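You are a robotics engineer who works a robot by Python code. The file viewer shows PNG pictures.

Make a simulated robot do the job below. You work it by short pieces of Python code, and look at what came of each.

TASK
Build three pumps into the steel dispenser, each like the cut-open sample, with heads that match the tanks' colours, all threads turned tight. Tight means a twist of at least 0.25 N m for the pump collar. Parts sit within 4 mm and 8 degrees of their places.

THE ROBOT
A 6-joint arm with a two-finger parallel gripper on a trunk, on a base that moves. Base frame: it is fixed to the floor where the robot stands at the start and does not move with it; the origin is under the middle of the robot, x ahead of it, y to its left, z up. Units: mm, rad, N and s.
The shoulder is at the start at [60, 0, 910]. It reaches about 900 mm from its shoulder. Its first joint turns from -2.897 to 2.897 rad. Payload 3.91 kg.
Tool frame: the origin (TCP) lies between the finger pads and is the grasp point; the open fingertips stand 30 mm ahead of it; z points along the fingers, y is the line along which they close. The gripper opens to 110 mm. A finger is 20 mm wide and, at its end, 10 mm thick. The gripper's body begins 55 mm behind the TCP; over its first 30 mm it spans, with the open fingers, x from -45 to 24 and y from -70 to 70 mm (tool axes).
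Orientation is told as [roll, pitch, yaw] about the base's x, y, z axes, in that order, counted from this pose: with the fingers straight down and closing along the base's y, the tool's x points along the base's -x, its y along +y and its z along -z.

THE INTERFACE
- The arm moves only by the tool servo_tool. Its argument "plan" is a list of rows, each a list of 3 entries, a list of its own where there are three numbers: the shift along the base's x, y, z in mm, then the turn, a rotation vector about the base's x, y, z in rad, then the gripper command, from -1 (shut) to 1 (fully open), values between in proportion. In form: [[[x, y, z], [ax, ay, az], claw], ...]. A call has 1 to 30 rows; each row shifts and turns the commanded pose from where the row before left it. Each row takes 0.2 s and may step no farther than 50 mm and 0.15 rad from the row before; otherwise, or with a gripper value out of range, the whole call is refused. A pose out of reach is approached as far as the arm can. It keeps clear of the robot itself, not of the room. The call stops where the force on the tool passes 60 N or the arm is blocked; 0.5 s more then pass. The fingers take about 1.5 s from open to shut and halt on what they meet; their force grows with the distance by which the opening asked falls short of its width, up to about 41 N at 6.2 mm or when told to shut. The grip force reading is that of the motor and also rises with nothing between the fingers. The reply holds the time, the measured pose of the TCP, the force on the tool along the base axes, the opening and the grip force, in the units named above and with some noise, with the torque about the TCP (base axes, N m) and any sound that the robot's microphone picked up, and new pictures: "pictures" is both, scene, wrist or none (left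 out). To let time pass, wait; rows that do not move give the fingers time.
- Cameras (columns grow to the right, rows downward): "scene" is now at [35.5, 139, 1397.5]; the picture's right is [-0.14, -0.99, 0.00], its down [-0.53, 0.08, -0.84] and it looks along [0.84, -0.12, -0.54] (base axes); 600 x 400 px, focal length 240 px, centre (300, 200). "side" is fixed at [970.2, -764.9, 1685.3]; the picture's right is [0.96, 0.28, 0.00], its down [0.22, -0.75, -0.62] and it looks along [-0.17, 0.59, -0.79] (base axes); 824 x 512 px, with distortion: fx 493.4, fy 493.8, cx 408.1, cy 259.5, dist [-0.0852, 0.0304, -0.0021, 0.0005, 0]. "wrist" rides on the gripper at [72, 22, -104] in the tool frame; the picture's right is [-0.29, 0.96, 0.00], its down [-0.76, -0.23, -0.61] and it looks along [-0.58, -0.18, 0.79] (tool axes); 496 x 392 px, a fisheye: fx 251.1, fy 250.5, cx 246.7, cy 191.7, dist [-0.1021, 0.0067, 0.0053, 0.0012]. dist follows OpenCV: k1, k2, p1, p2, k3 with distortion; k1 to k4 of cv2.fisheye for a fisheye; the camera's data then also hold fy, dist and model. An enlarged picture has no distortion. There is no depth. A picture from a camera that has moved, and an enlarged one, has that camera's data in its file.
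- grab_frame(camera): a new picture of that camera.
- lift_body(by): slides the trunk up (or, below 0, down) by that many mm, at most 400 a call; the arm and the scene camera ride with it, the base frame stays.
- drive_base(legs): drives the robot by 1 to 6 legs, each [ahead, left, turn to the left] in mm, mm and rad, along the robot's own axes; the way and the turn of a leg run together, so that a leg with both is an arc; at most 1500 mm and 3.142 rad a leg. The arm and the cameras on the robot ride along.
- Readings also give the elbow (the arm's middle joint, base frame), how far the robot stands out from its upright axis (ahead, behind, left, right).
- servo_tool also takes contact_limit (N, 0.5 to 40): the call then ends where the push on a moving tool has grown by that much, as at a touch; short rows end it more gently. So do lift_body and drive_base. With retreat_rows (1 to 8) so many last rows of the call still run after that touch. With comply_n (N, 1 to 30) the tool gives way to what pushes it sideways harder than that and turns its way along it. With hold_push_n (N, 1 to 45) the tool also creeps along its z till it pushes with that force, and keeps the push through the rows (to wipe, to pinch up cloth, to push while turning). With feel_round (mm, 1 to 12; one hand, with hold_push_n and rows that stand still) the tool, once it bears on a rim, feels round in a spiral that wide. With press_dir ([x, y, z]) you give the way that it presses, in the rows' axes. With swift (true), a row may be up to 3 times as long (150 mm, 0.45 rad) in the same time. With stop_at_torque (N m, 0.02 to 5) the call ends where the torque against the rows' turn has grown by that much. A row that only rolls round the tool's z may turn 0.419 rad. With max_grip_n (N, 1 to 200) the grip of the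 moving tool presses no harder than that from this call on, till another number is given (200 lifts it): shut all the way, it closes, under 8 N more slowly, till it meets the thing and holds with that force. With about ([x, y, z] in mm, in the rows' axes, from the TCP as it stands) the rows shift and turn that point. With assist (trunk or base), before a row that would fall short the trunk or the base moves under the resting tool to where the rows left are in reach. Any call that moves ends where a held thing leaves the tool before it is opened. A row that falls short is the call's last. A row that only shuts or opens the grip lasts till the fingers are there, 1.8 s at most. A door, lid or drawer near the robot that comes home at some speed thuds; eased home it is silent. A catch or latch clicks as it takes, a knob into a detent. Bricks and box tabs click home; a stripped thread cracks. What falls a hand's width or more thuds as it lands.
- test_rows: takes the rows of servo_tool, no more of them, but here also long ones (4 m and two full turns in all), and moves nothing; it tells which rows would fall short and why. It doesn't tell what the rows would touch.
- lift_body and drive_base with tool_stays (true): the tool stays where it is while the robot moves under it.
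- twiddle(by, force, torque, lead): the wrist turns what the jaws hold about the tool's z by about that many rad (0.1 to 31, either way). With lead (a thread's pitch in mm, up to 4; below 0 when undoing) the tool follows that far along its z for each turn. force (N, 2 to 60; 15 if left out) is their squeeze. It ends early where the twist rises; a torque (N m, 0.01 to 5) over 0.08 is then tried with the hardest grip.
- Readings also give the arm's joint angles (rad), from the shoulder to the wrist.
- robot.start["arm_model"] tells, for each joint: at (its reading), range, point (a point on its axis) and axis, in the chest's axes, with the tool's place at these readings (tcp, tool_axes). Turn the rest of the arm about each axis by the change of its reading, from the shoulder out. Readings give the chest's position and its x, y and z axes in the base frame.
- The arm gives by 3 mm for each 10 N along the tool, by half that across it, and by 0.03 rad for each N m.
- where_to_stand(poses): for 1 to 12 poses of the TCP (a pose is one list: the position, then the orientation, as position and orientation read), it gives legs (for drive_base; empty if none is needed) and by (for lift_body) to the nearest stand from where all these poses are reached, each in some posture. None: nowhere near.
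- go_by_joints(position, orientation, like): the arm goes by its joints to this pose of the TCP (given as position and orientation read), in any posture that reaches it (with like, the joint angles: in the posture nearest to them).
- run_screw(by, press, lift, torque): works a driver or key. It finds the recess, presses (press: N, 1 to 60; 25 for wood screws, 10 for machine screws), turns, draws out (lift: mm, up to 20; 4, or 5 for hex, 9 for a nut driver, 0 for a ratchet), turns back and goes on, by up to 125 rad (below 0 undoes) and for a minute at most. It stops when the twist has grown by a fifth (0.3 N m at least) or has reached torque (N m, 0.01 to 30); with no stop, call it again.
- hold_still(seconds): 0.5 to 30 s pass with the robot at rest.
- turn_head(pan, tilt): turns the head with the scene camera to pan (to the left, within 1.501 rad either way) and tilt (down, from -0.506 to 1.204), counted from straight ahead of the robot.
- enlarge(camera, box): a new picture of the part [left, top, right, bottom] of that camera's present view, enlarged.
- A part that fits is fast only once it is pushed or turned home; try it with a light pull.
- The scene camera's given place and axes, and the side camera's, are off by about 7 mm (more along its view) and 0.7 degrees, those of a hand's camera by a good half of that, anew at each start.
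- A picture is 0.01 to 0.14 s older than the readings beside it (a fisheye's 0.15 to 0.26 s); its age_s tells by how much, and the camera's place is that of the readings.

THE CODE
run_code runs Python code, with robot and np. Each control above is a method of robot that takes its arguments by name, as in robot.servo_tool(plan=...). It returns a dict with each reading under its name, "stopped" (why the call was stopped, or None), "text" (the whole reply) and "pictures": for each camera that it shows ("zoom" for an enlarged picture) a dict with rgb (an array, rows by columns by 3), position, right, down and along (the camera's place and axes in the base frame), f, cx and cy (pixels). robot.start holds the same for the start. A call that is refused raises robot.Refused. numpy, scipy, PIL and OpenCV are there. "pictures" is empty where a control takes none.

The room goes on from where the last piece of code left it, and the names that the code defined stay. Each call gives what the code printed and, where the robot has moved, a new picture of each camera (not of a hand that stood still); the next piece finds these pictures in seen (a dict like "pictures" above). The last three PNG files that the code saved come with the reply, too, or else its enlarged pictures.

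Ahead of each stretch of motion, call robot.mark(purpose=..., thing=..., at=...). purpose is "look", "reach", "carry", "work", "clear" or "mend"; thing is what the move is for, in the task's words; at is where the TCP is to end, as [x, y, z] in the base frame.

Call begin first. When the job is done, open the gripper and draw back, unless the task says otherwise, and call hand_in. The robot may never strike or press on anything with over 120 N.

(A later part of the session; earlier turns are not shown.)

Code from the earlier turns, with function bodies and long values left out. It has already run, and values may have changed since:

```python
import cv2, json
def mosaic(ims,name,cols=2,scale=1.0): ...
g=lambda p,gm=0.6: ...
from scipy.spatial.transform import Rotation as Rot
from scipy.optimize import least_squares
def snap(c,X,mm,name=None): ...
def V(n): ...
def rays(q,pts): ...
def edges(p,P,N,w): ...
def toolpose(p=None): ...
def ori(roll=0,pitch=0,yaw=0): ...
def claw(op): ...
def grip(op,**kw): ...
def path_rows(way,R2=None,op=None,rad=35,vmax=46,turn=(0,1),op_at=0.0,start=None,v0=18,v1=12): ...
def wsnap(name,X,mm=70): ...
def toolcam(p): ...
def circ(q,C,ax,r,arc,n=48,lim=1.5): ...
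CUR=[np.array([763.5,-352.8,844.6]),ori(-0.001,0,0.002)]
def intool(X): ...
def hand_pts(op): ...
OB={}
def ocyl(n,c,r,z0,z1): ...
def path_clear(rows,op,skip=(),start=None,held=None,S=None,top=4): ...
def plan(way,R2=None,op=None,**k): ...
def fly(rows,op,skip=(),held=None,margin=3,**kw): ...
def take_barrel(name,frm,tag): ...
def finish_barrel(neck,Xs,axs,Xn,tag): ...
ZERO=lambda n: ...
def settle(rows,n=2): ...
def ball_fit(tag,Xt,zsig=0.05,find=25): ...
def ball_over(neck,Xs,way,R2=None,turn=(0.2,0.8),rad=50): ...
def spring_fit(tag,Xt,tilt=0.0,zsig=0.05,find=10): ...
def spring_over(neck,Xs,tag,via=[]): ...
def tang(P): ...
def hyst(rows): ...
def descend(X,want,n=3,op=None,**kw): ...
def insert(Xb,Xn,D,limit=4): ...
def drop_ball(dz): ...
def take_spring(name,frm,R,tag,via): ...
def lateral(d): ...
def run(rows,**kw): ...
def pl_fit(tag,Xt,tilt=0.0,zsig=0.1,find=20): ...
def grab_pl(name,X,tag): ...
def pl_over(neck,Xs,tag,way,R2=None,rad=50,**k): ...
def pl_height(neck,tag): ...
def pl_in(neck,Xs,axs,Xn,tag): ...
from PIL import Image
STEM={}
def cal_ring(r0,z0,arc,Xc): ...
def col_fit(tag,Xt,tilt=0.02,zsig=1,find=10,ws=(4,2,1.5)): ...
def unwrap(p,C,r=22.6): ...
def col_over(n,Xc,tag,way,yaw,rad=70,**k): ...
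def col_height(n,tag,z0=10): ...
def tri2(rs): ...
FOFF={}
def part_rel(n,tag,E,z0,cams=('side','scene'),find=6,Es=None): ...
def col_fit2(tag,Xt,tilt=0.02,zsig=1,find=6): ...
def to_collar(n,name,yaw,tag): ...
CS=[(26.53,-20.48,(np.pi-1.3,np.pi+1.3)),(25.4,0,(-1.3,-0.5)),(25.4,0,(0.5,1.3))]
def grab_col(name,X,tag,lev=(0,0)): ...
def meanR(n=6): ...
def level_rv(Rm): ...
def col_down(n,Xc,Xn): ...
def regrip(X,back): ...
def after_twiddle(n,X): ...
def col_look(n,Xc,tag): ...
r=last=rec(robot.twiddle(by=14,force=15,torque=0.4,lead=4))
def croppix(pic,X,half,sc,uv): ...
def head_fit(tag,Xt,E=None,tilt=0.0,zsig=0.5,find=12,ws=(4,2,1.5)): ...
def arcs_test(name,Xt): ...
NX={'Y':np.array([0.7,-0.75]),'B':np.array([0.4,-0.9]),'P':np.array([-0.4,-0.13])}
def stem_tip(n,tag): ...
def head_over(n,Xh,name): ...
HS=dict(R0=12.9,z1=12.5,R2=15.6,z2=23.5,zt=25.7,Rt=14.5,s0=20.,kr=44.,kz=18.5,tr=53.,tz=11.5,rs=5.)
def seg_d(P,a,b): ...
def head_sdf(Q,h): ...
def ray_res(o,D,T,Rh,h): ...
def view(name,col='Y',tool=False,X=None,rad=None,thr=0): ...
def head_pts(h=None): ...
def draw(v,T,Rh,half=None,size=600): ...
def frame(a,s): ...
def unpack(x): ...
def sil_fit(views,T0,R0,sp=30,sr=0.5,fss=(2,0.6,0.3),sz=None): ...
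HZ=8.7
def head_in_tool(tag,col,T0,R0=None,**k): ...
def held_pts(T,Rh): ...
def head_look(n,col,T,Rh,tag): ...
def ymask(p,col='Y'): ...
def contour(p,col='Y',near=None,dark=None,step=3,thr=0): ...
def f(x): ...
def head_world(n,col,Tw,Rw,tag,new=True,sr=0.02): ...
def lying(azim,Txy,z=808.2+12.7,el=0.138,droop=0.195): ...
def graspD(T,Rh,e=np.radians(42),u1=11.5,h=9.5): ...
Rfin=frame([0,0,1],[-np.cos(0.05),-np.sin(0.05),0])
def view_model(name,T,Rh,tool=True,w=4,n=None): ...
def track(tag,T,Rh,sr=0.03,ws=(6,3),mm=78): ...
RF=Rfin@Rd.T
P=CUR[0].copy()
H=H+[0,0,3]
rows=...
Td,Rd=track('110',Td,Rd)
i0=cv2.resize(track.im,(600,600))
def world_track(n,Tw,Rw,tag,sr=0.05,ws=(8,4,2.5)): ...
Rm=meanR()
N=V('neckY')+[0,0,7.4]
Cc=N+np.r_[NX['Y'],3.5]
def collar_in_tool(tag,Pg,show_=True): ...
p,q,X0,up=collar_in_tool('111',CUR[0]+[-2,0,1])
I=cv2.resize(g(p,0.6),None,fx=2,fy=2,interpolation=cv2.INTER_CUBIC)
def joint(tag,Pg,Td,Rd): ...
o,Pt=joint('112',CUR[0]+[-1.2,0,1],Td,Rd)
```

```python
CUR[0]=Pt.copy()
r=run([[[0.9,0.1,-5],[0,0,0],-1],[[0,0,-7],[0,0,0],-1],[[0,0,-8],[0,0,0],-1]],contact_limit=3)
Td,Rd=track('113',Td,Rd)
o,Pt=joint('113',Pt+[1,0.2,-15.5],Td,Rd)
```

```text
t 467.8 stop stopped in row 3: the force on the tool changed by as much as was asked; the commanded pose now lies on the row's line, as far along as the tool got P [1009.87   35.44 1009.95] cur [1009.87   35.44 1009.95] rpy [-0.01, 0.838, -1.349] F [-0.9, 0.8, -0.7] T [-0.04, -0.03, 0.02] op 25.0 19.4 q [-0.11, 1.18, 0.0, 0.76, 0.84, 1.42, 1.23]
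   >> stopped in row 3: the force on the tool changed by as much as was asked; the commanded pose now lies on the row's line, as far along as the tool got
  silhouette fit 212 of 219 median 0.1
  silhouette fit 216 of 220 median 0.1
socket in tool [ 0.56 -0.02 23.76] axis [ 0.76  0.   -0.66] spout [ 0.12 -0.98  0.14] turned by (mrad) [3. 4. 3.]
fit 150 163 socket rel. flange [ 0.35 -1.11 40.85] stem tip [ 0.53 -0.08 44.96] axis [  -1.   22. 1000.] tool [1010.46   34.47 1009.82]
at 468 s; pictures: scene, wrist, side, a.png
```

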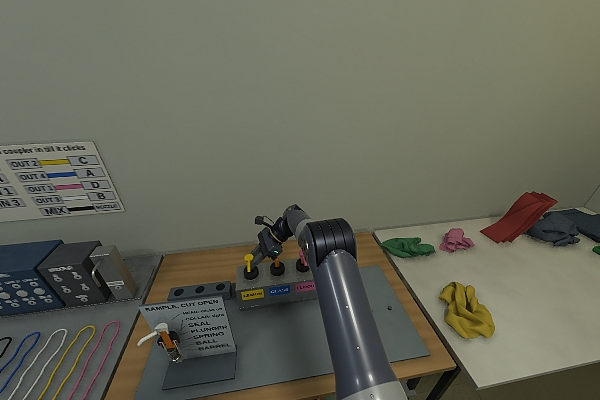

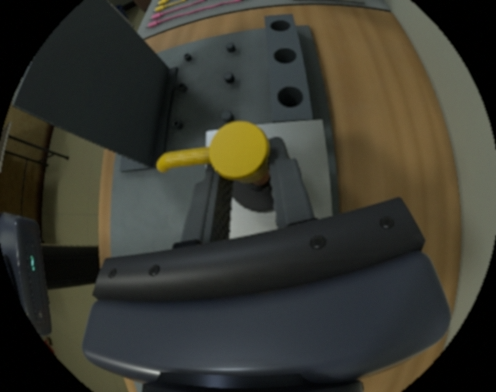

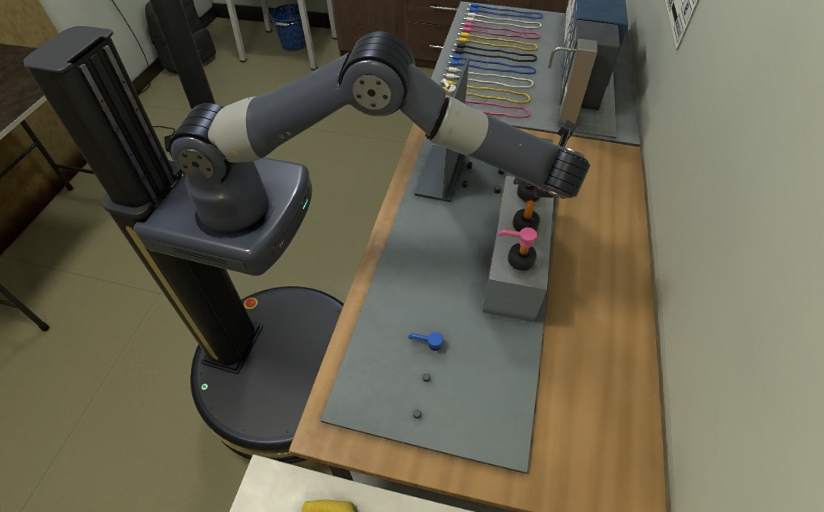

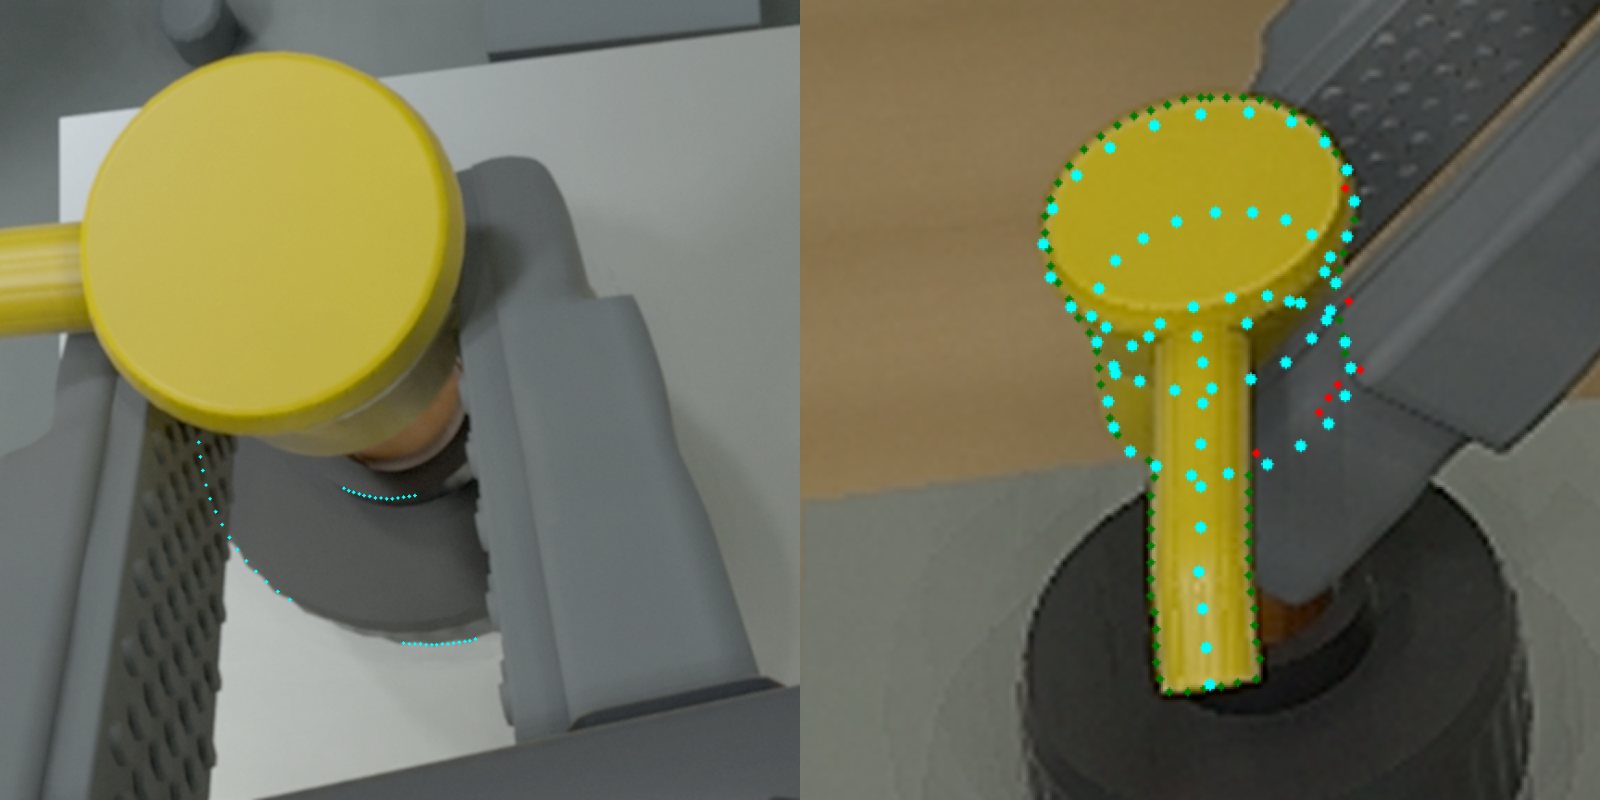

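```python
robot.mark(purpose='work',thing='yellow head',at=(CUR[0]-[0,0,9]).tolist())
r=run([[[0,0,-7],[0,0,0],-1]]*3,contact_limit=28,max_grip_n=200); print(r['text'])
Td2,Rd2=track('114',Td,Rd)
o,Pt2=joint('114',Pt+[0,0,-8.5],Td2,Rd2)
```

```text
t 468.9 stop None P [1010.43   35.4  1001.47] cur [1009.87   35.44  988.95] rpy [0.004, 0.858, -1.337] F [-1.4, 3.0, 24.0] T [0.52, 0.1, 0.01] op 25.0 39.6 q [-0.1, 1.2, 0.0, 0.75, 0.86, 1.41, 1.2]
   >> heard: snap
clock: 468.9
position: [1010.8, 34.8, 1000.7]
orientation: [0.0, 0.856, -1.342]
force: [-1.4, 3.0, 24.0]
wrist_torque: [0.52, 0.1, 0.01]
opening: 25.0
grip_force: 39.6
joint angles: [-0.099, 1.204, 0.0, 0.749, 0.864, 1.412, 1.203]
elbow: [746.7, -147.7, 1285.6]
joints allow a turn about the tool's z of: [1.745, -4.189]
trunk travel left (down, up): [-569.0, 21.0]
robot x, y, heading: [359.1, -183.9, 0.012]
stands out: [738.0, 296.0, 296.0, 296.0]
chest position: [359.7, -185.1, 1129.0]
chest axes: [[1.0, 0.0079, 0.0003], [-0.0079, 1.0, -0.0003], [-0.0003, 0.0003, 1.0]]
head pan, tilt: [-0.145, 0.565]
heard: snap
  silhouette fit 209 of 220 median 0.09
  silhouette fit 215 of 220 median 0.09
socket in tool [ 0.61  0.08 23.7 ] axis [ 0.76 -0.   -0.66] spout [ 0.12 -0.98  0.14] turned by (mrad) [-3.  1. -2.]
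fit 133 148 socket rel. flange [ 0.98 -1.46 31.96] stem tip [ 0.53 -0.08 44.96] axis [  -4.    9. 1000.] tool [1010.97   33.77 1000.48]
at 469 s; pictures: scene, wrist, side, a.png
```

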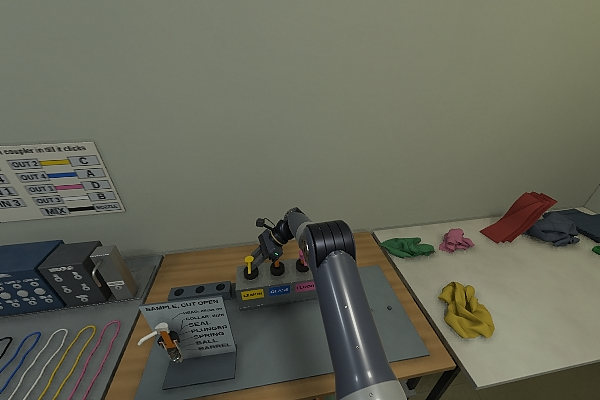

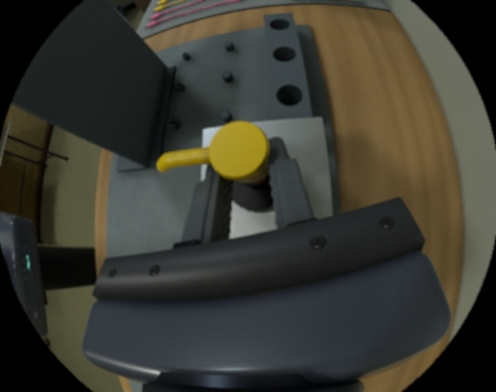

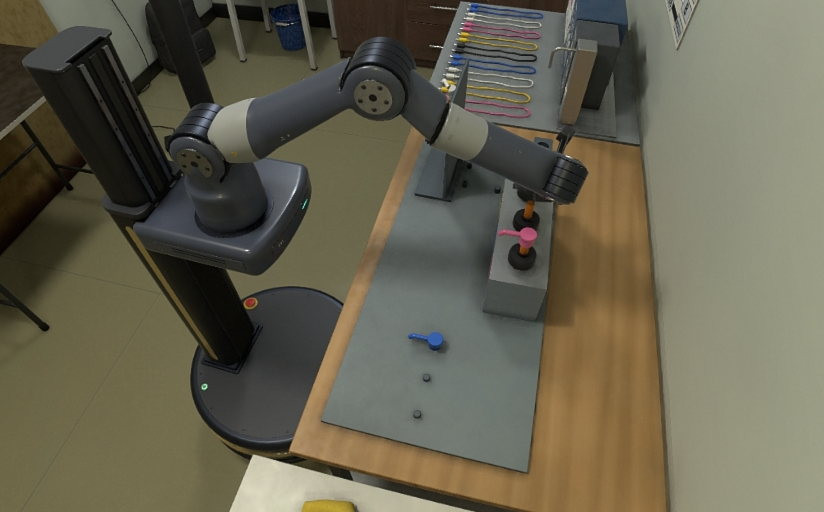

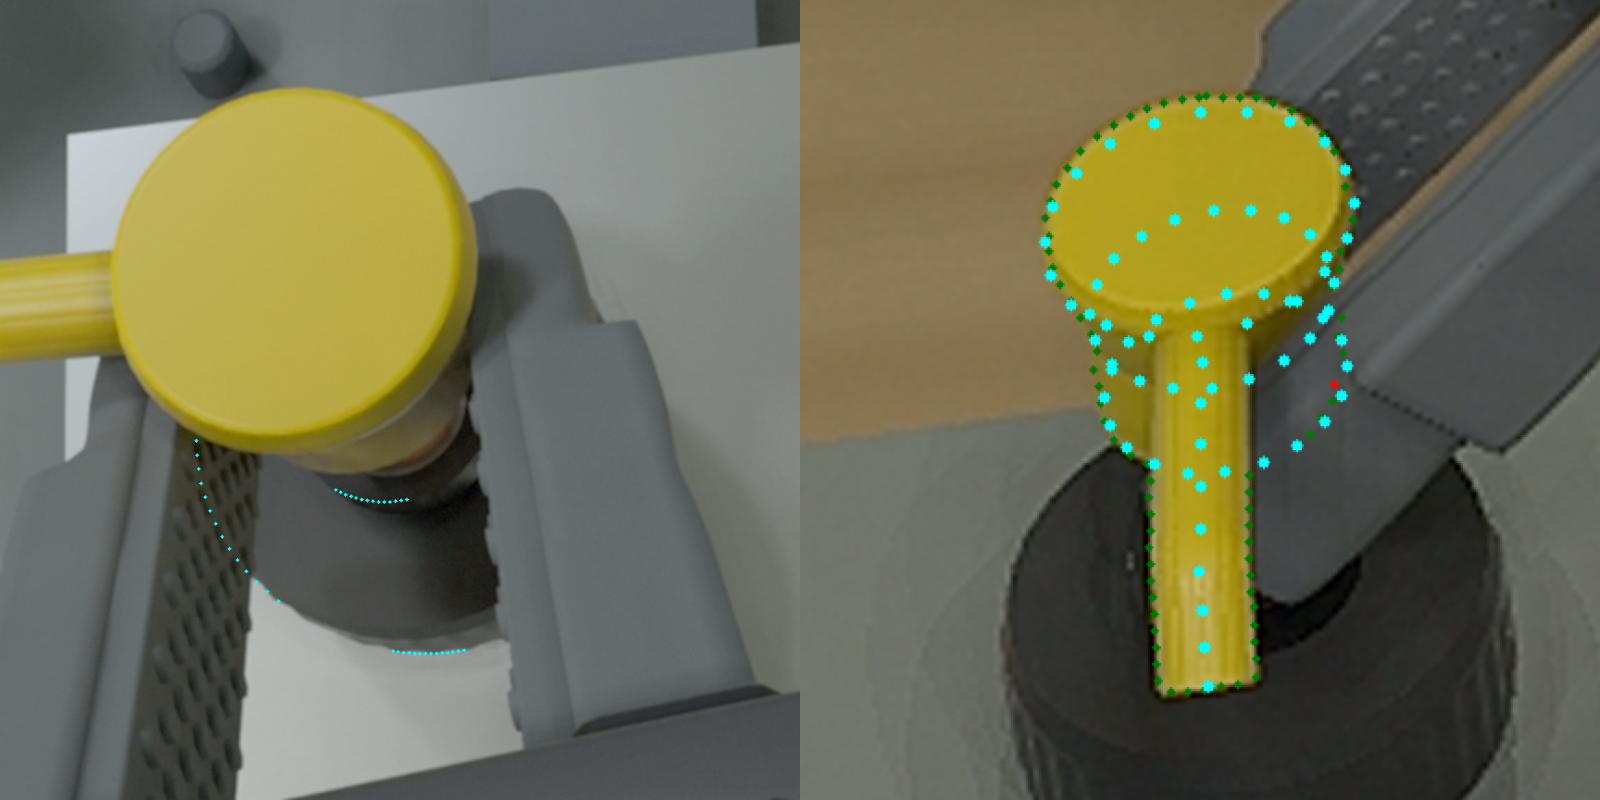

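```python
def pull_test(unload):
    run([[[0,0,unload*0.55],[0,0,0],-1],[[0,0,unload*0.45],[0,0,0],-1]]); z0=last['position'][2]
    r=run([[[0,0,12],[0,0,0],-1]]*2,contact_limit=4); dz=last['position'][2]-z0; print('rose',dz,'stopped:',r['stopped'])
    return r['stopped'] is not None and 'force' in r['stopped'] and dz<21
ok=pull_test(14); assert ok
r=run([[[0,0,-10],[0,0,0],-1],[[0,0,-8],[0,0,0],-1]],contact_limit=4)
Td2,Rd2=track('115',Td,Rd)
o,Pt2=joint('115',Pt+[0,0,-7.7],Td2,Rd2)
```

```text
t 469.8 stop None P [1010.34   36.2  1003.15] cur [1009.87   35.44 1002.95] rpy [-0.011, 0.837, -1.349] F [0.2, 0.9, -0.4] T [0.04, 0.04, 0.02] op 24.9 39.7 q [-0.1, 1.19, 0.0, 0.75, 0.84, 1.41, 1.22]
t 471.4 stop stopped in row 2: the force on the tool changed by as much as was asked; the commanded pose now lies on the row's line, as far along as the tool got P [1011.39   34.35 1020.63] cur [1011.39   34.35 1020.63] rpy [-0.012, 0.839, -1.349] F [-0.6, 0.2, 0.5] T [0.08, 0.01, -0.02] op 24.9 39.2 q [-0.1, 1.17, 0.0, 0.75, 0.84, 1.43, 1.24]
   >> stopped in row 2: the force on the tool changed by as much as was asked; the commanded pose now lies on the row's line, as far along as the tool got
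rose 17.200000000000045 stopped: stopped in row 2: the force on the tool changed by as much as was asked; the commanded pose now lies on the row's line, as far along as the tool got
t 472.5 stop None P [1010.39   35.82 1002.71] cur [1011.39   34.35 1002.63] rpy [-0.008, 0.841, -1.347] F [0.5, -0.2, 2.8] T [0.09, 0.02, 0.02] op 24.9 39.4 q [-0.1, 1.19, 0.0, 0.76, 0.85, 1.41, 1.22]
  silhouette fit 213 of 220 median 0.09
  silhouette fit 217 of 221 median 0.09
socket in tool [ 0.55 -0.03 23.8 ] axis [ 0.76  0.01 -0.66] spout [ 0.13 -0.98  0.14] turned by (mrad) [-0.  1.  3.]
fit 144 163 socket rel. flange [ 0.62 -1.74 33.68] stem tip [ 0.53 -0.08 44.96] axis [  -1.   23. 1000.] tool [1010.77   33.77 1002.62]
at 473 s; pictures: scene, wrist, side, a.png
```

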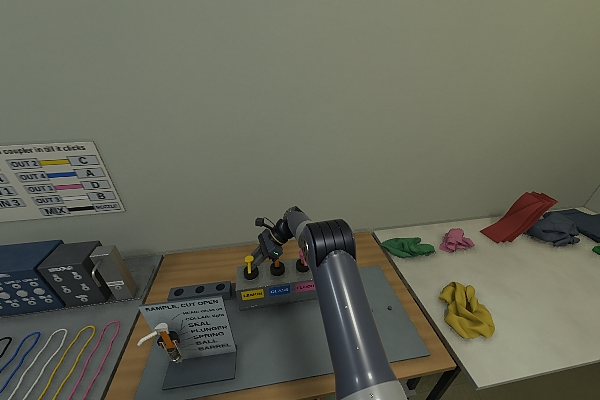

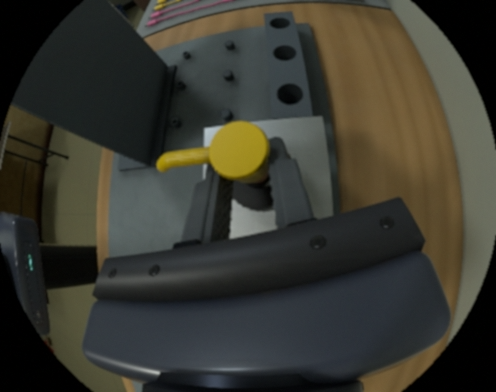

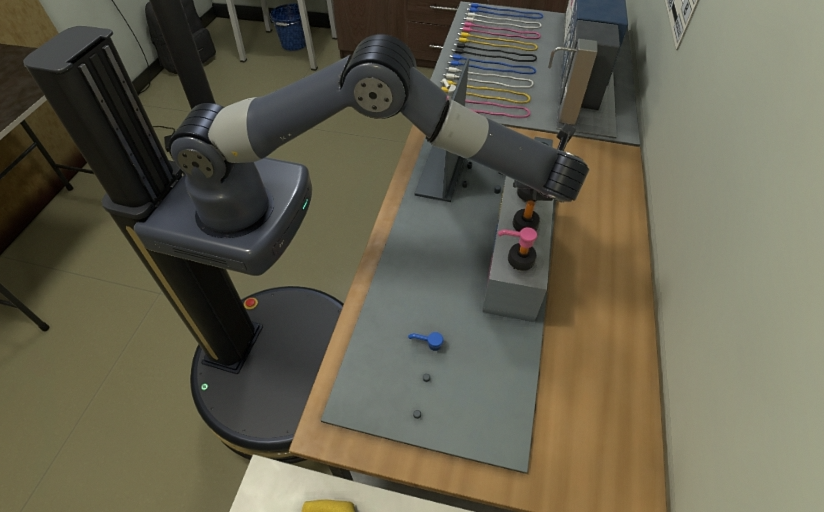

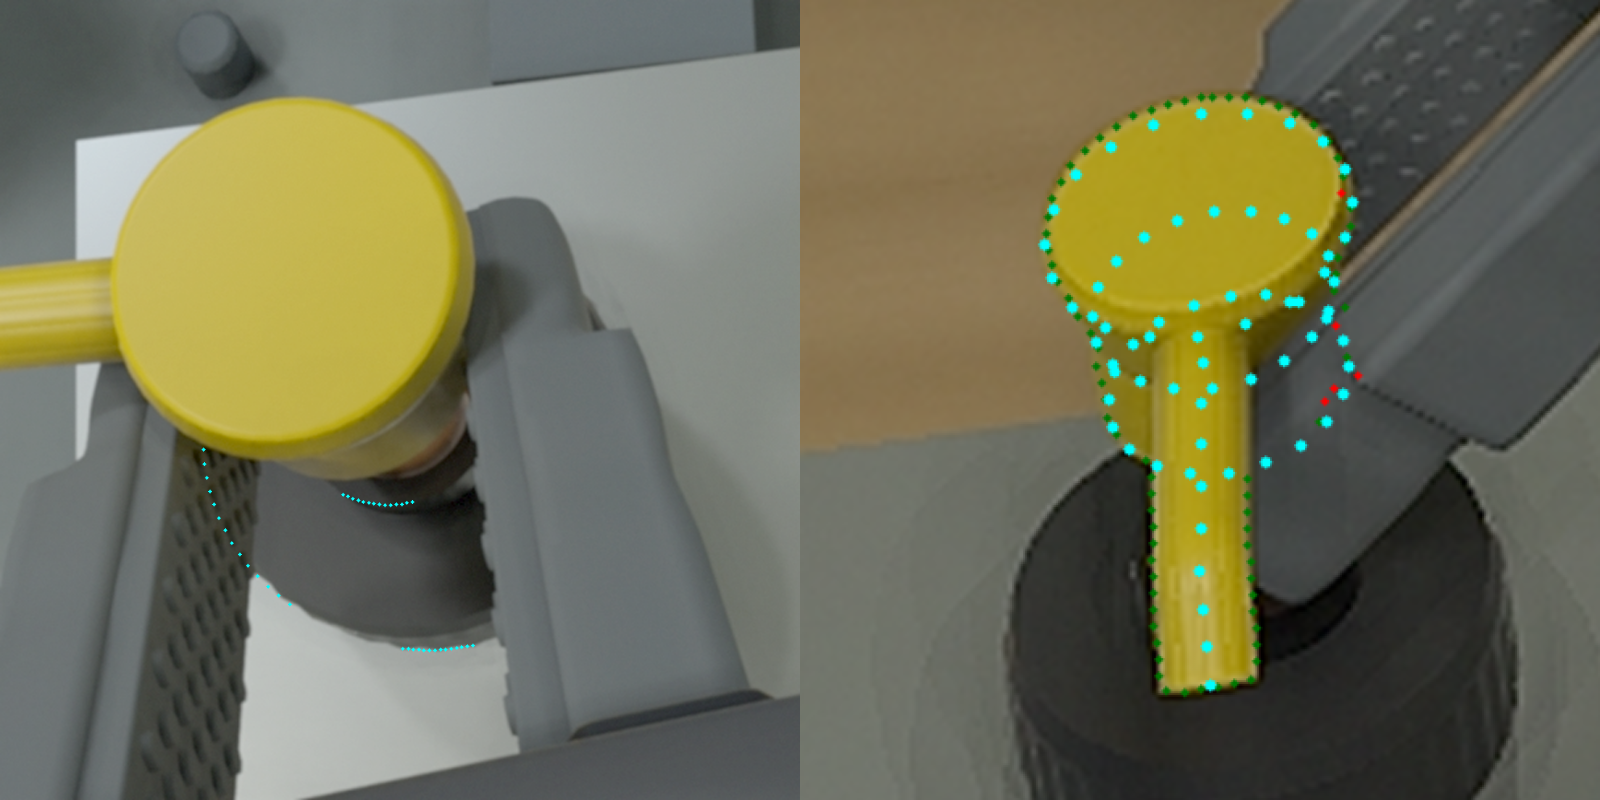

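```python
CUR[0]=Pt2+[0,0.8,0]; Rm=meanR(); CUR[1]=Rm
robot.mark(purpose='clear',thing='yellow head',at=(CUR[0]-50*Rm[:,2]).tolist())
run([[[0,0,0],[0,0,0],claw(42)]]*2,max_grip_n=200)
H=V('headB')+[0,0,HZ+30]; P=CUR[0].copy(); B1=P-52*Rm[:,2]
rows=settle(plan([B1,np.r_[935,-110,1065],np.r_[H[0]+3,H[1]+25,H[2]+80],H+[0,0,20],H],ori(yaw=0.04),op=46,op_at=0.3,rad=40,v0=12,turn=(0.13,0.8)),2)
Pp,Rp=CUR[0].copy(),CUR[1].copy(); low=[]; Ty=V('neckY')+[0.5,-0.5,7.4+33.2]
for d_,rv_,_ in rows:
    for k in (0.5,1):
        Pq=Pp+np.array(d_)*k; Rq=Rot.from_rotvec(np.array(rv_)*k).as_matrix()@Rp; low.append(round(float(head_sdf((Pq+hand_pts(42)['finger']@Rq.T-Ty)@Rfin,HS).min()),1))
    Pp,Rp=Pq,Rq
print(len(rows),low[:10]); assert min(low)>1.5
robot.mark(purpose='reach',thing='blue head',at=(V('headB')+[0,0,HZ]).tolist())
fly(rows,44)
ocyl('headonY',V('neckY'),16.5,985,1014.5); OB['spoutY']=('b',V('neckY')+[-34,-1.7,7.4+50],np.array([22.,6,9]),0.05)
T,Rh=head_in_tool('116','B',intool(V('headB'))+[0,0,26],sr=0.01,sz=0.5); i0=cv2.resize(head_in_tool.im,(600,600))
o,Rw=world_track('Y',Ty,Rfin,'116'); mosaic([i0]+world_track.ims,'a.png',3)
```

```text
t 473.3 stop None P [1010.91   35.76 1001.21] cur [1010.77   34.57 1002.62] rpy [-0.011, 0.839, -1.349] F [0.6, 1.2, 0.4] T [-0.01, 0.0, 0.02] op 41.6 0.0 q [-0.1, 1.19, 0.0, 0.76, 0.85, 1.41, 1.22]
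   >> mean force: [-0.11, 0.48, 0.99]
19 [3.1, 3.3, 8.1, 18.8, 25.8, 35.3, 43.5, 53.6, 65.1, 77.5]
clearance [(8.6, 'finger', 'headB', 16), (12.5, 'finger', 'stemY', 0), (15.8, 'finger', 'spoutP', 8), (15.9, 'finger', 'headBs', 16)]
t 477.6 stop None P [ 885.82 -295.42  871.92] cur [ 887.61 -295.69  872.86] rpy [0.0, -0.005, 0.036] F [-1.0, 0.5, -0.6] T [0.02, -0.02, 0.01] op 45.6 0.2 q [0.24, 0.98, 0.0, 1.47, 0.0, 0.69, -0.27]
   >> mean force: [0.2, -0.09, -0.49]
  silhouette fit 238 of 243 median 0.06
socket centre in tool [-1.32  0.17 64.72] expected [-0.   0.  64.7] axis [   -7.    -0. -1000.] spout [1000.    6.   -7.]
  silhouette fit 254 of 260 median 0.13
  silhouette fit 258 of 259 median 0.13
  silhouette fit 257 of 259 median 0.13
socket rel. flange [ 0.05 -0.38 33.72] stem tip [ 0.53 -0.08 44.96] axis [   3.   20. 1000.] spout yaw 0.049
at 478 s; pictures: scene, wrist, side, a.png
```

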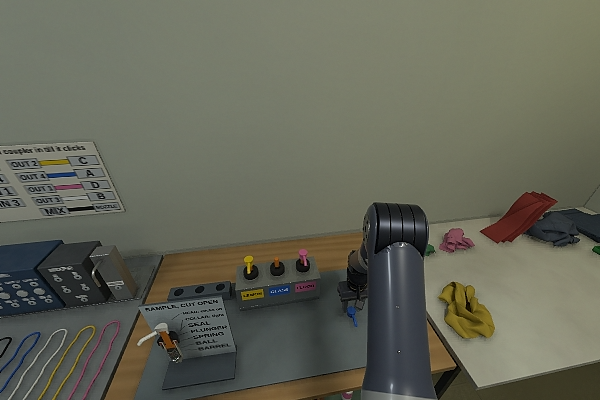

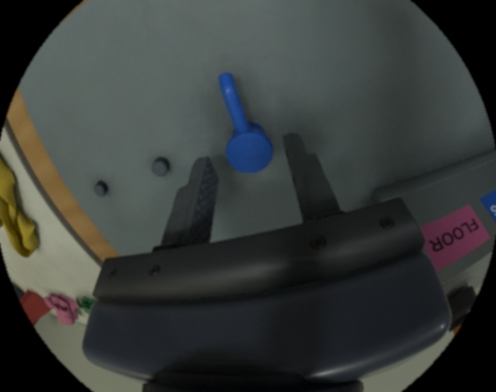

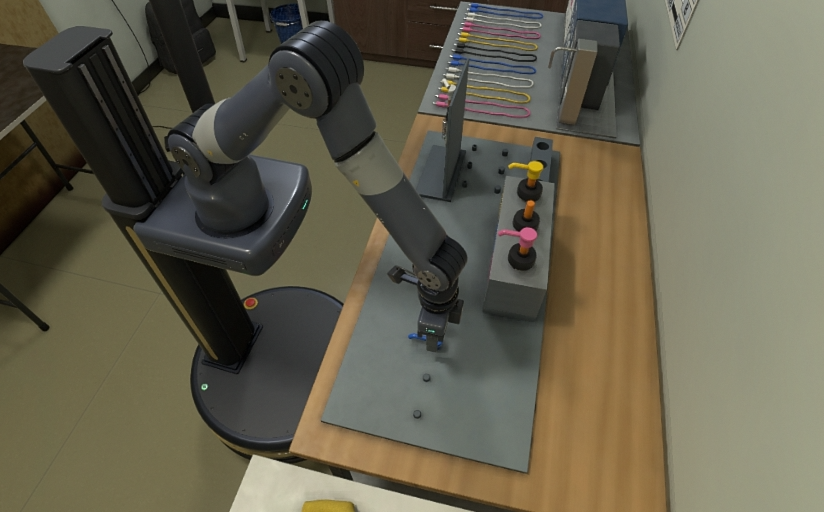

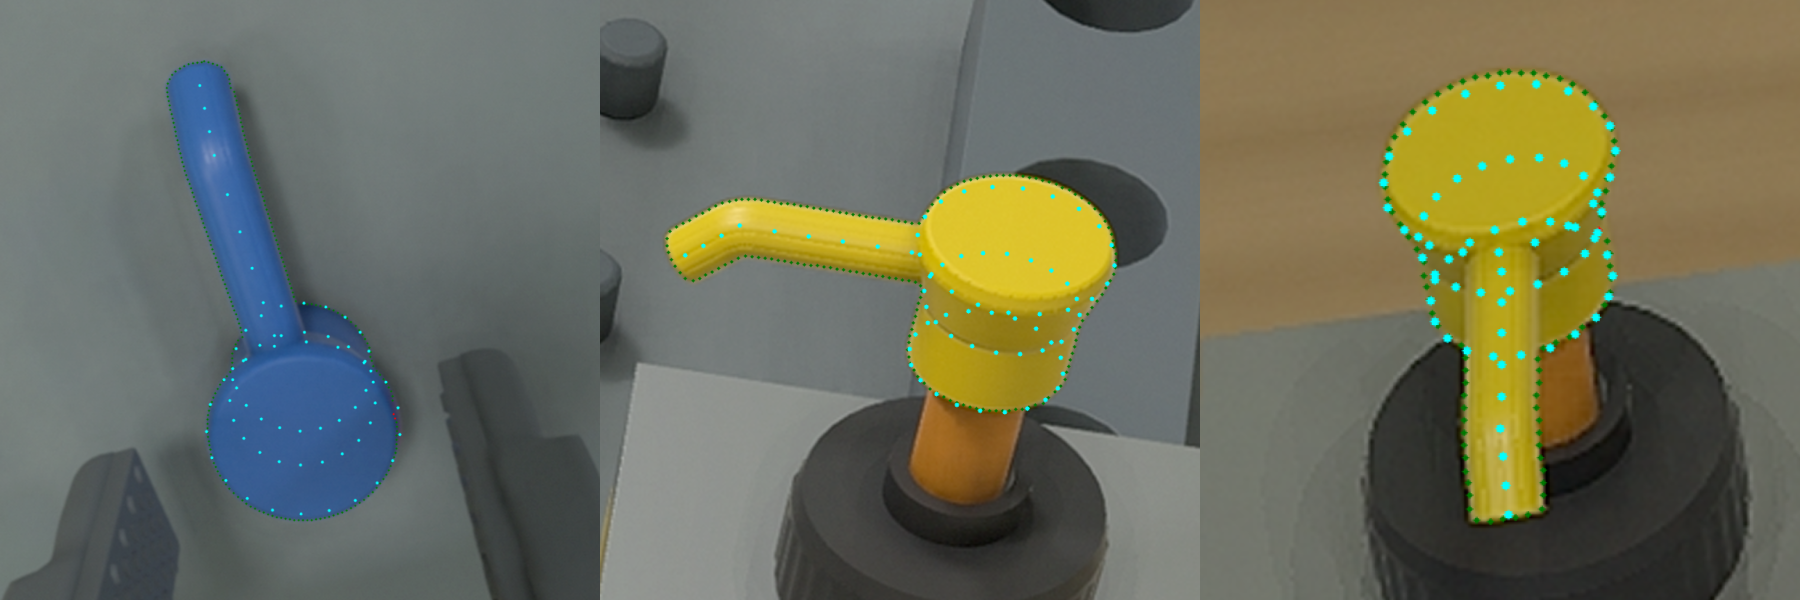

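```python
descend([-1.2,0.15,64.5],[0,0,35.0]); grip(0,max_grip_n=18); assert 27<last['opening']<33
T,Rh=head_in_tool('117','B',[0,0,35.0],sz=0.5); assert np.hypot(*T[:2])<2.5
OB.pop('headB'); OB.pop('headBs'); ocyl('pegB',V('headB'),8,808,820); CUR[0]=V('headB')-[0,0,26]-CUR[1]@T
N=V('neckB')+[0,0,7.4]; R2=ori(yaw=0.045); H=N+np.r_[STEM['B'][:2],53]-R2@T
robot.mark(purpose='carry',thing='blue head',at=(H-[0,0,12]).tolist())
lift=[[[0,0,3],[0,0,0],-1],[[0,0,5],[0,0,0],-1],[[0,0,6],[0,0,0],-1],[[0,0,8],[0,0,0],-1]]; P=CUR[0]+[0,0,22]
rows=lift+settle(path_rows([P+[0,0,40],np.r_[915,-105,H[2]+10],np.r_[H[0]-8,H[1]-3,H[2]+10],H],R2,None,start=(P,CUR[1].copy()),rad=55,v0=10,vmax=30),2)
print(len(rows),path_clear(rows,31,['pegB'],held=held_pts(T,Rh)))
fly(rows,31,skip=['pegB'],held=held_pts(T,Rh)); assert not last['stopped']
T,Rh=head_in_tool('118','B',T,Rh,sz=2); i0=cv2.resize(head_in_tool.im,(600,600))
o,Rw=head_world('B','B',CUR[0]+CUR[1]@T,meanR()@Rh,'118',sr=0.2); mosaic([i0]+head_world.ims,'a.png',3)
```

```text
t 478.6 stop None P [ 888.01 -295.76  843.35] cur [ 888.7  -295.95  843.36] rpy [0.001, -0.005, 0.044] F [0.2, 0.0, 1.0] T [0.0, -0.02, -0.01] op 45.6 0.0 q [0.24, 1.05, 0.0, 1.44, 0.0, 0.64, -0.28]
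t 479.9 stop None P [ 887.62 -295.54  843.39] cur [ 888.7  -295.95  843.36] rpy [-0.001, -0.005, 0.043] F [0.2, -0.4, 0.9] T [-0.02, 0.01, 0.01] op 30.3 15.9 q [0.24, 1.05, 0.0, 1.44, 0.0, 0.64, -0.28]
   >> mean force: [-0.06, 0.05, 0.3]
  silhouette fit 196 of 259 median 0.09
socket centre in tool [ 0.42 -0.17 35.37] expected [ 0.  0. 35.] axis [   25.     5. -1000.] spout [1000.   12.   25.]
20 [(6.5, 'held', 'stemB', 17), (11.5, 'finger', 'stemB', 17), (19.6, 'finger', 'spoutP', 13), (29.5, 'held', 'spoutP', 13)]
clearance [(6.5, 'held', 'stemB', 17), (11.5, 'finger', 'stemB', 17), (19.6, 'finger', 'spoutP', 13), (29.5, 'held', 'spoutP', 13)]
t 484.0 stop None P [1009.56  -40.14 1041.13] cur [1011.26  -41.62 1041.84] rpy [-0.0, -0.004, 0.044] F [-0.8, 0.4, 0.0] T [-0.01, 0.01, -0.01] op 30.3 16.0 q [-0.23, 0.98, 0.0, 0.83, -0.0, 1.32, 0.2]
   >> mean force: [0.21, -0.17, -0.14]
  silhouette fit 207 of 230 median 0.14
socket centre in tool [ 0.6  -0.47 35.46] expected [ 0.42 -0.17 35.37] axis [   12.     5. -1000.] spout [1000.   19.   12.]
  silhouette fit 196 of 233 median 0.13
socket rel. flange [-0.66 -0.01 51.34] stem tip [-0.07 -0.23 44.96] axis [  -8.    1. 1000.] spout yaw 0.034
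at 484 s; pictures: scene, wrist, side, a.png
```

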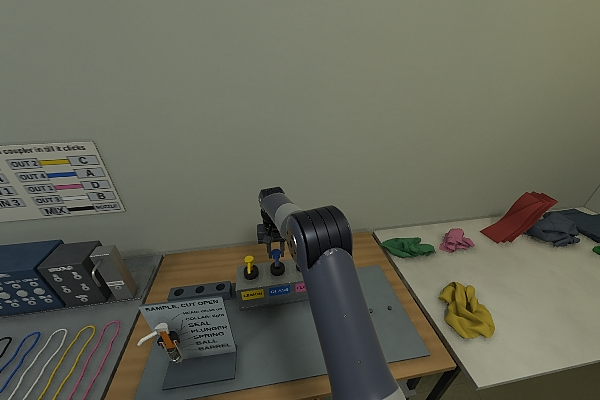

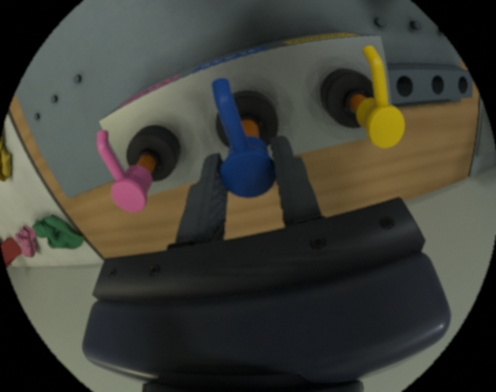

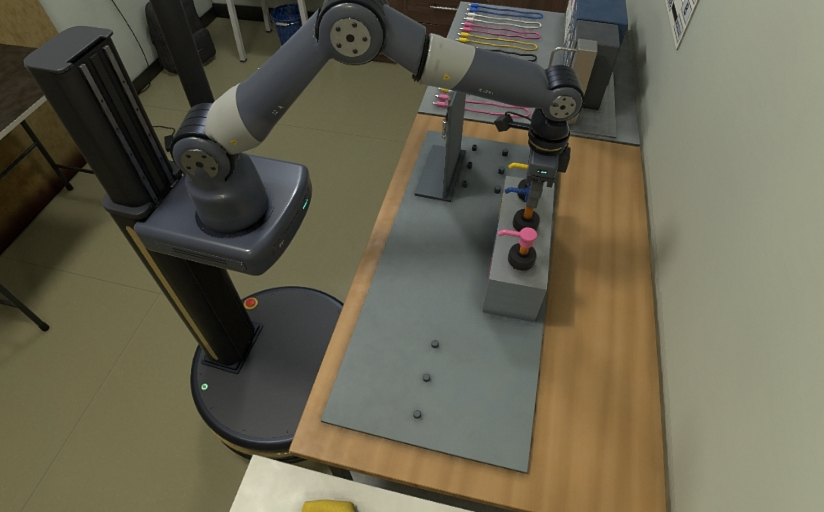

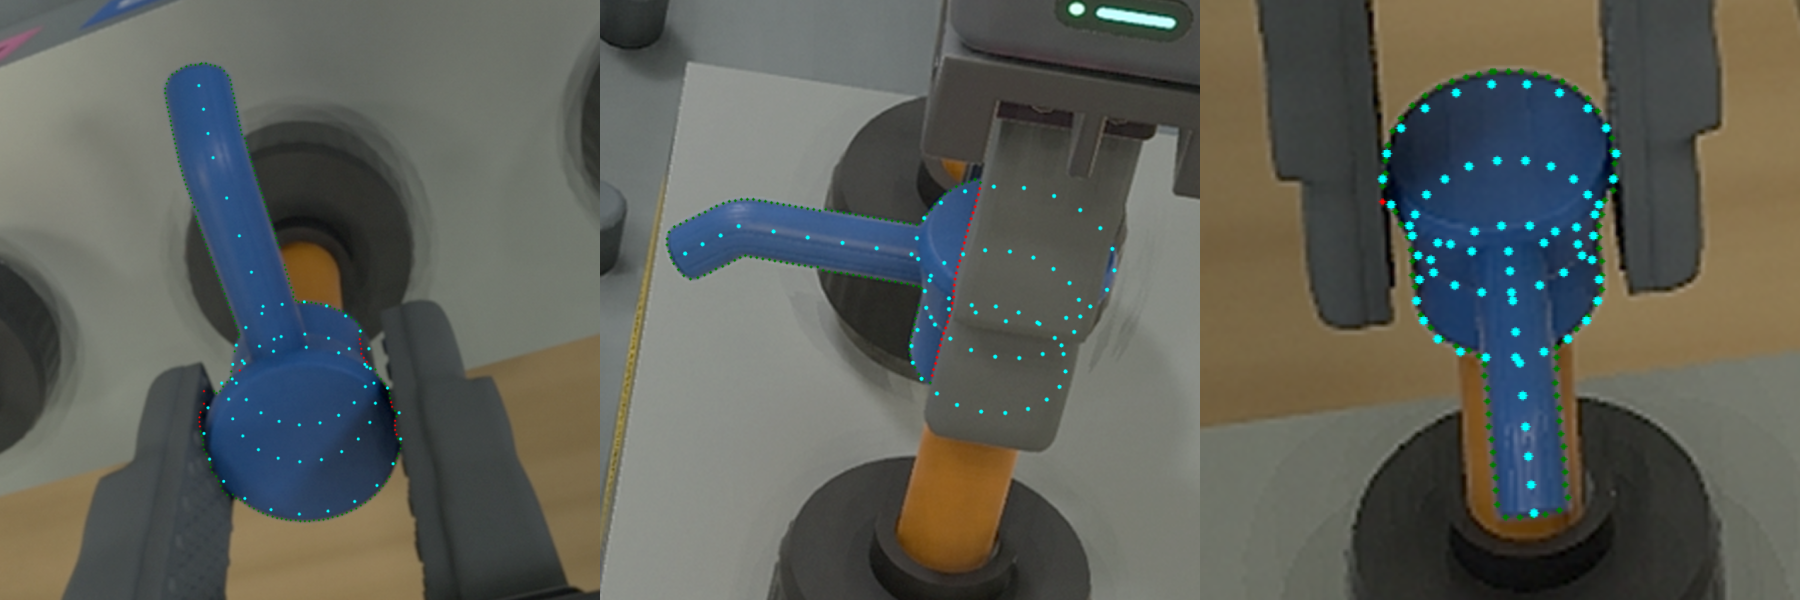

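```python
robot.mark(purpose='work',thing='blue head',at=(CUR[0]-[0,0,18]).tolist())
r=run([[[0.4,0,-4],[0,0,0],-1]]+[[[0,0,-9],[0,0,0],-1]]*3,contact_limit=28,max_grip_n=32); print(r['text'])
o,Rw=head_world('B','B',V('neckB')+[0,0,7.4+32.5],Rw,'119',sr=0.2); mosaic(head_world.ims,'a.png',2)
```

```text
t 485.6 stop None P [1010.84  -41.33 1020.14] cur [1011.66  -41.62 1010.84] rpy [-0.001, -0.014, 0.043] F [-0.6, -0.3, 20.2] T [-0.01, 0.08, -0.01] op 30.0 31.6 q [-0.23, 1.01, 0.0, 0.85, -0.0, 1.27, 0.2]
   >> heard: snap
clock: 485.6
position: [1011.5, -39.7, 1021.0]
orientation: [-0.001, -0.014, 0.042]
force: [-0.6, -0.3, 20.2]
wrist_torque: [-0.01, 0.08, -0.01]
opening: 30.0
grip_force: 31.6
joint angles: [-0.23, 1.009, 0.0, 0.846, -0.003, 1.274, 0.197]
elbow: [702.9, -113.5, 1347.9]
joints allow a turn about the tool's z of: [2.793, -3.142]
trunk travel left (down, up): [-569.0, 21.0]
robot x, y, heading: [359.1, -183.9, 0.01]
stands out: [697.0, 296.0, 296.0, 296.0]
chest position: [360.8, -183.9, 1129.9]
chest axes: [[1.0, 0.0078, 0.0002], [-0.0078, 1.0, -0.0005], [-0.0002, 0.0005, 1.0]]
head pan, tilt: [-0.145, 0.565]
heard: snap
  silhouette fit 199 of 232 median 0.13
socket rel. flange [ 0.22 -0.16 32.  ] stem tip [-0.07 -0.23 44.96] axis [ -17.    3. 1000.] spout yaw 0.035
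at 486 s; pictures: scene, wrist, side, a.png
```

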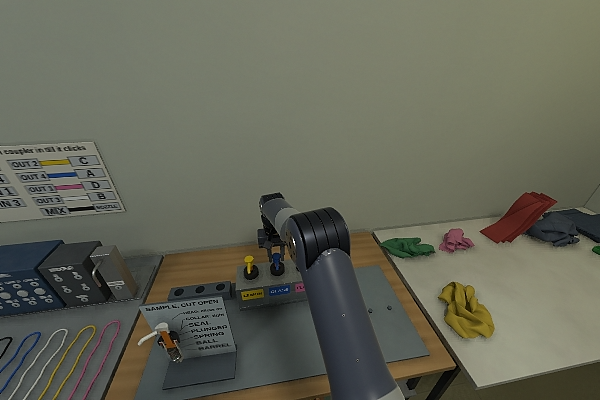

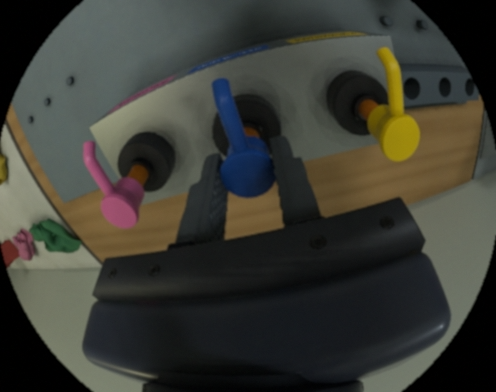

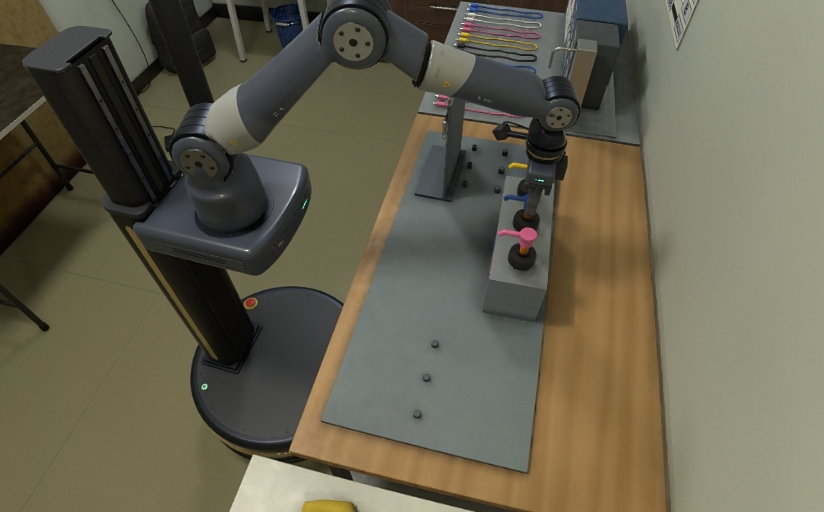

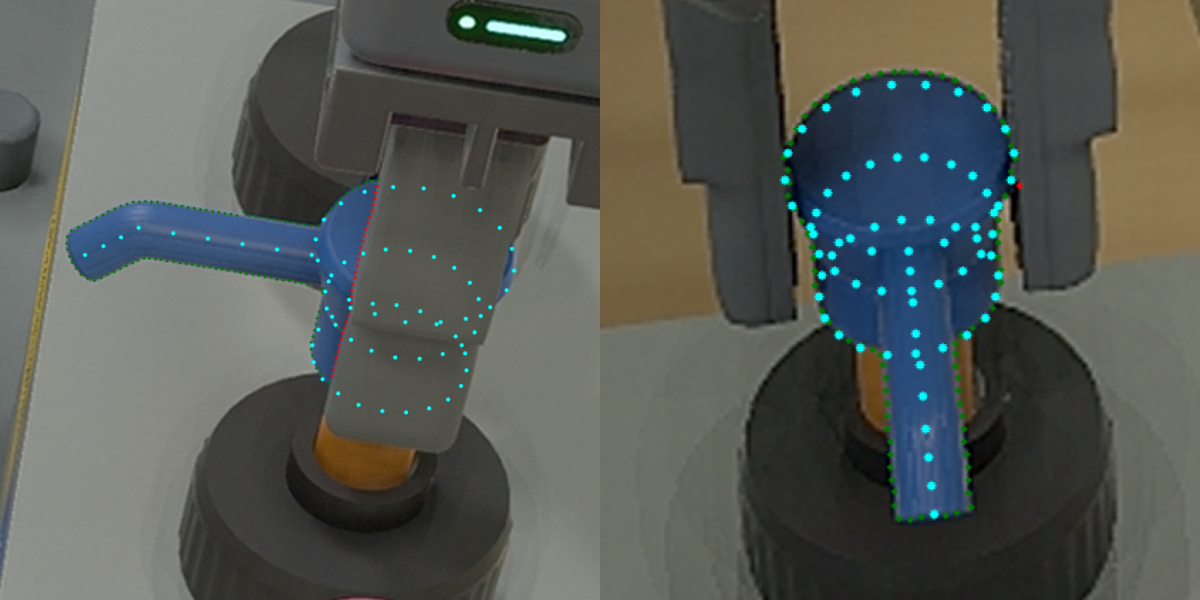

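```python
ok=pull_test(12.5); assert ok
r=run([[[0,0,-10],[0,0,0],-1],[[0,0,-7.5],[0,0,0],-1]],contact_limit=4)
E_=np.array([840,-250,1110.])
robot.mark(purpose='clear',thing='blue head',at=E_.tolist())
run([[[0,0,0],[0,0,0],claw(48)]]*2,max_grip_n=200)
P=CUR[0].copy()
rows=settle(plan([P+[0,0,75],E_],None,op=90,op_at=0.35,rad=30,v0=14),2)
fly(rows,48)
ims=[]
for n in 'YBP':
    o,Rw=world_track(n,V('neck'+n)+[0,0,7.4+33.4],Rfin,'120'+n); ims+=world_track.ims
    snap('side',V('neck'+n)+[0,0,17],60,'s121'+n); snap('scene',V('neck'+n)+[0,0,17],60,'c121'+n); part_rel(n,'121'+n,CS,3.5,find=3)
mosaic(ims[0::2]+ims[1::2],'a.png',3)
p=snap('scene',V('neckB')+[-30,0,-20],240); p2=snap('side',V('neckB')+[-30,0,0],260)
A=cv2.resize(g(p,0.7),(1200,800),interpolation=cv2.INTER_CUBIC); B_=g(p2,0.8); B_=cv2.resize(np.ascontiguousarray(B_[:,200:-200]),(int(424*800/512),800),interpolation=cv2.INTER_CUBIC)
Image.fromarray(np.hstack([A,B_])).save('b.png')
```

```text
t 487.0 stop None P [1010.25  -41.75 1023.13] cur [1011.66  -41.62 1023.34] rpy [-0.003, -0.005, 0.044] F [0.1, 1.2, -0.6] T [0.06, -0.01, -0.01] op 30.0 30.8 q [-0.23, 1.0, 0.0, 0.84, -0.0, 1.29, 0.2]
t 488.5 stop stopped in row 2: the force on the tool changed by as much as was asked; the commanded pose now lies on the row's line, as far along as the tool got P [1012.03  -41.21 1040.6 ] cur [1012.03  -41.21 1040.6 ] rpy [0.0, -0.004, 0.044] F [-0.2, -0.2, -0.9] T [0.07, 0.01, 0.0] op 30.0 31.1 q [-0.23, 0.98, 0.0, 0.83, -0.0, 1.32, 0.19]
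   >> stopped in row 2: the force on the tool changed by as much as was asked; the commanded pose now lies on the row's line, as far along as the tool got
rose 17.59999999999991 stopped: stopped in row 2: the force on the tool changed by as much as was asked; the commanded pose now lies on the row's line, as far along as the tool got
t 489.6 stop None P [1010.97  -41.71 1022.14] cur [1012.03  -41.21 1023.1 ] rpy [-0.002, -0.005, 0.044] F [0.2, -0.4, -0.1] T [0.03, 0.0, 0.03] op 30.0 30.6 q [-0.23, 1.0, 0.0, 0.85, -0.0, 1.28, 0.2]
t 490.4 stop None P [1010.79  -41.8  1022.2 ] cur [1012.03  -41.21 1023.1 ] rpy [-0.003, -0.004, 0.044] F [-0.7, 0.6, 0.9] T [-0.01, 0.0, 0.0] op 48.4 0.0 q [-0.23, 1.0, 0.0, 0.85, -0.0, 1.29, 0.2]
   >> mean force: [0.03, 0.03, 0.26]
clearance [(14.7, 'finger', 'stemB', 0), (39.3, 'finger', 'headonY', 0), (40.0, 'finger', 'headonP', 0), (57.4, 'finger', 'spoutP', 3)]
t 493.5 stop None P [ 840.53 -249.19 1108.59] cur [ 840. -250. 1110.] rpy [-0.004, -0.007, 0.044] F [0.4, 0.2, 0.2] T [-0.02, 0.02, 0.0] op 89.6 0.0 q [0.16, 0.43, 0.0, 1.54, -0.0, 1.16, -0.2]
   >> mean force: [-0.11, -0.3, 0.09]
  silhouette fit 251 of 261 median 0.13
  silhouette fit 251 of 261 median 0.13
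  silhouette fit 253 of 261 median 0.13
socket rel. flange [ 0.08 -0.46 33.82] stem tip [ 0.53 -0.08 44.96] axis [   2.   22. 1000.] spout yaw 0.048
side [ 0.56 -0.86  3.5 ] (109, 115, 0.06)
scene [ 0.74 -0.93  3.5 ] (144, 144, 0.06)
rel. flange top [ 0.57 -0.97  3.63] [0.04, 0.04]
  silhouette fit 264 of 269 median 0.09
  silhouette fit 268 of 270 median 0.09
  silhouette fit 267 of 269 median 0.09
socket rel. flange [-0.14 -1.38 32.94] stem tip [-0.07 -0.23 44.96] axis [ -12.   16. 1000.] spout yaw 0.033
side [ 0.32 -1.02  3.5 ] (116, 118, 0.06)
scene [ 0.51 -1.06  3.5 ] (144, 144, 0.07)
rel. flange top [ 0.34 -1.09  3.62] [0.04, 0.04]
  silhouette fit 258 of 276 median 0.07
  silhouette fit 269 of 278 median 0.08
  silhouette fit 271 of 278 median 0.07
socket rel. flange [-0.46  0.05 33.29] stem tip [-0.75  0.05 44.89] axis [   4.  -12. 1000.] spout yaw 0.051
side [-0.42 -0.16  3.5 ] (143, 144, 0.17)
scene [-0.23 -0.11  3.5 ] (140, 142, 0.06)
rel. flange top [-0.38 -0.14  3.57] [0.08, 0.08]
at 494 s; pictures: scene, wrist, side, a.png, b.png
```

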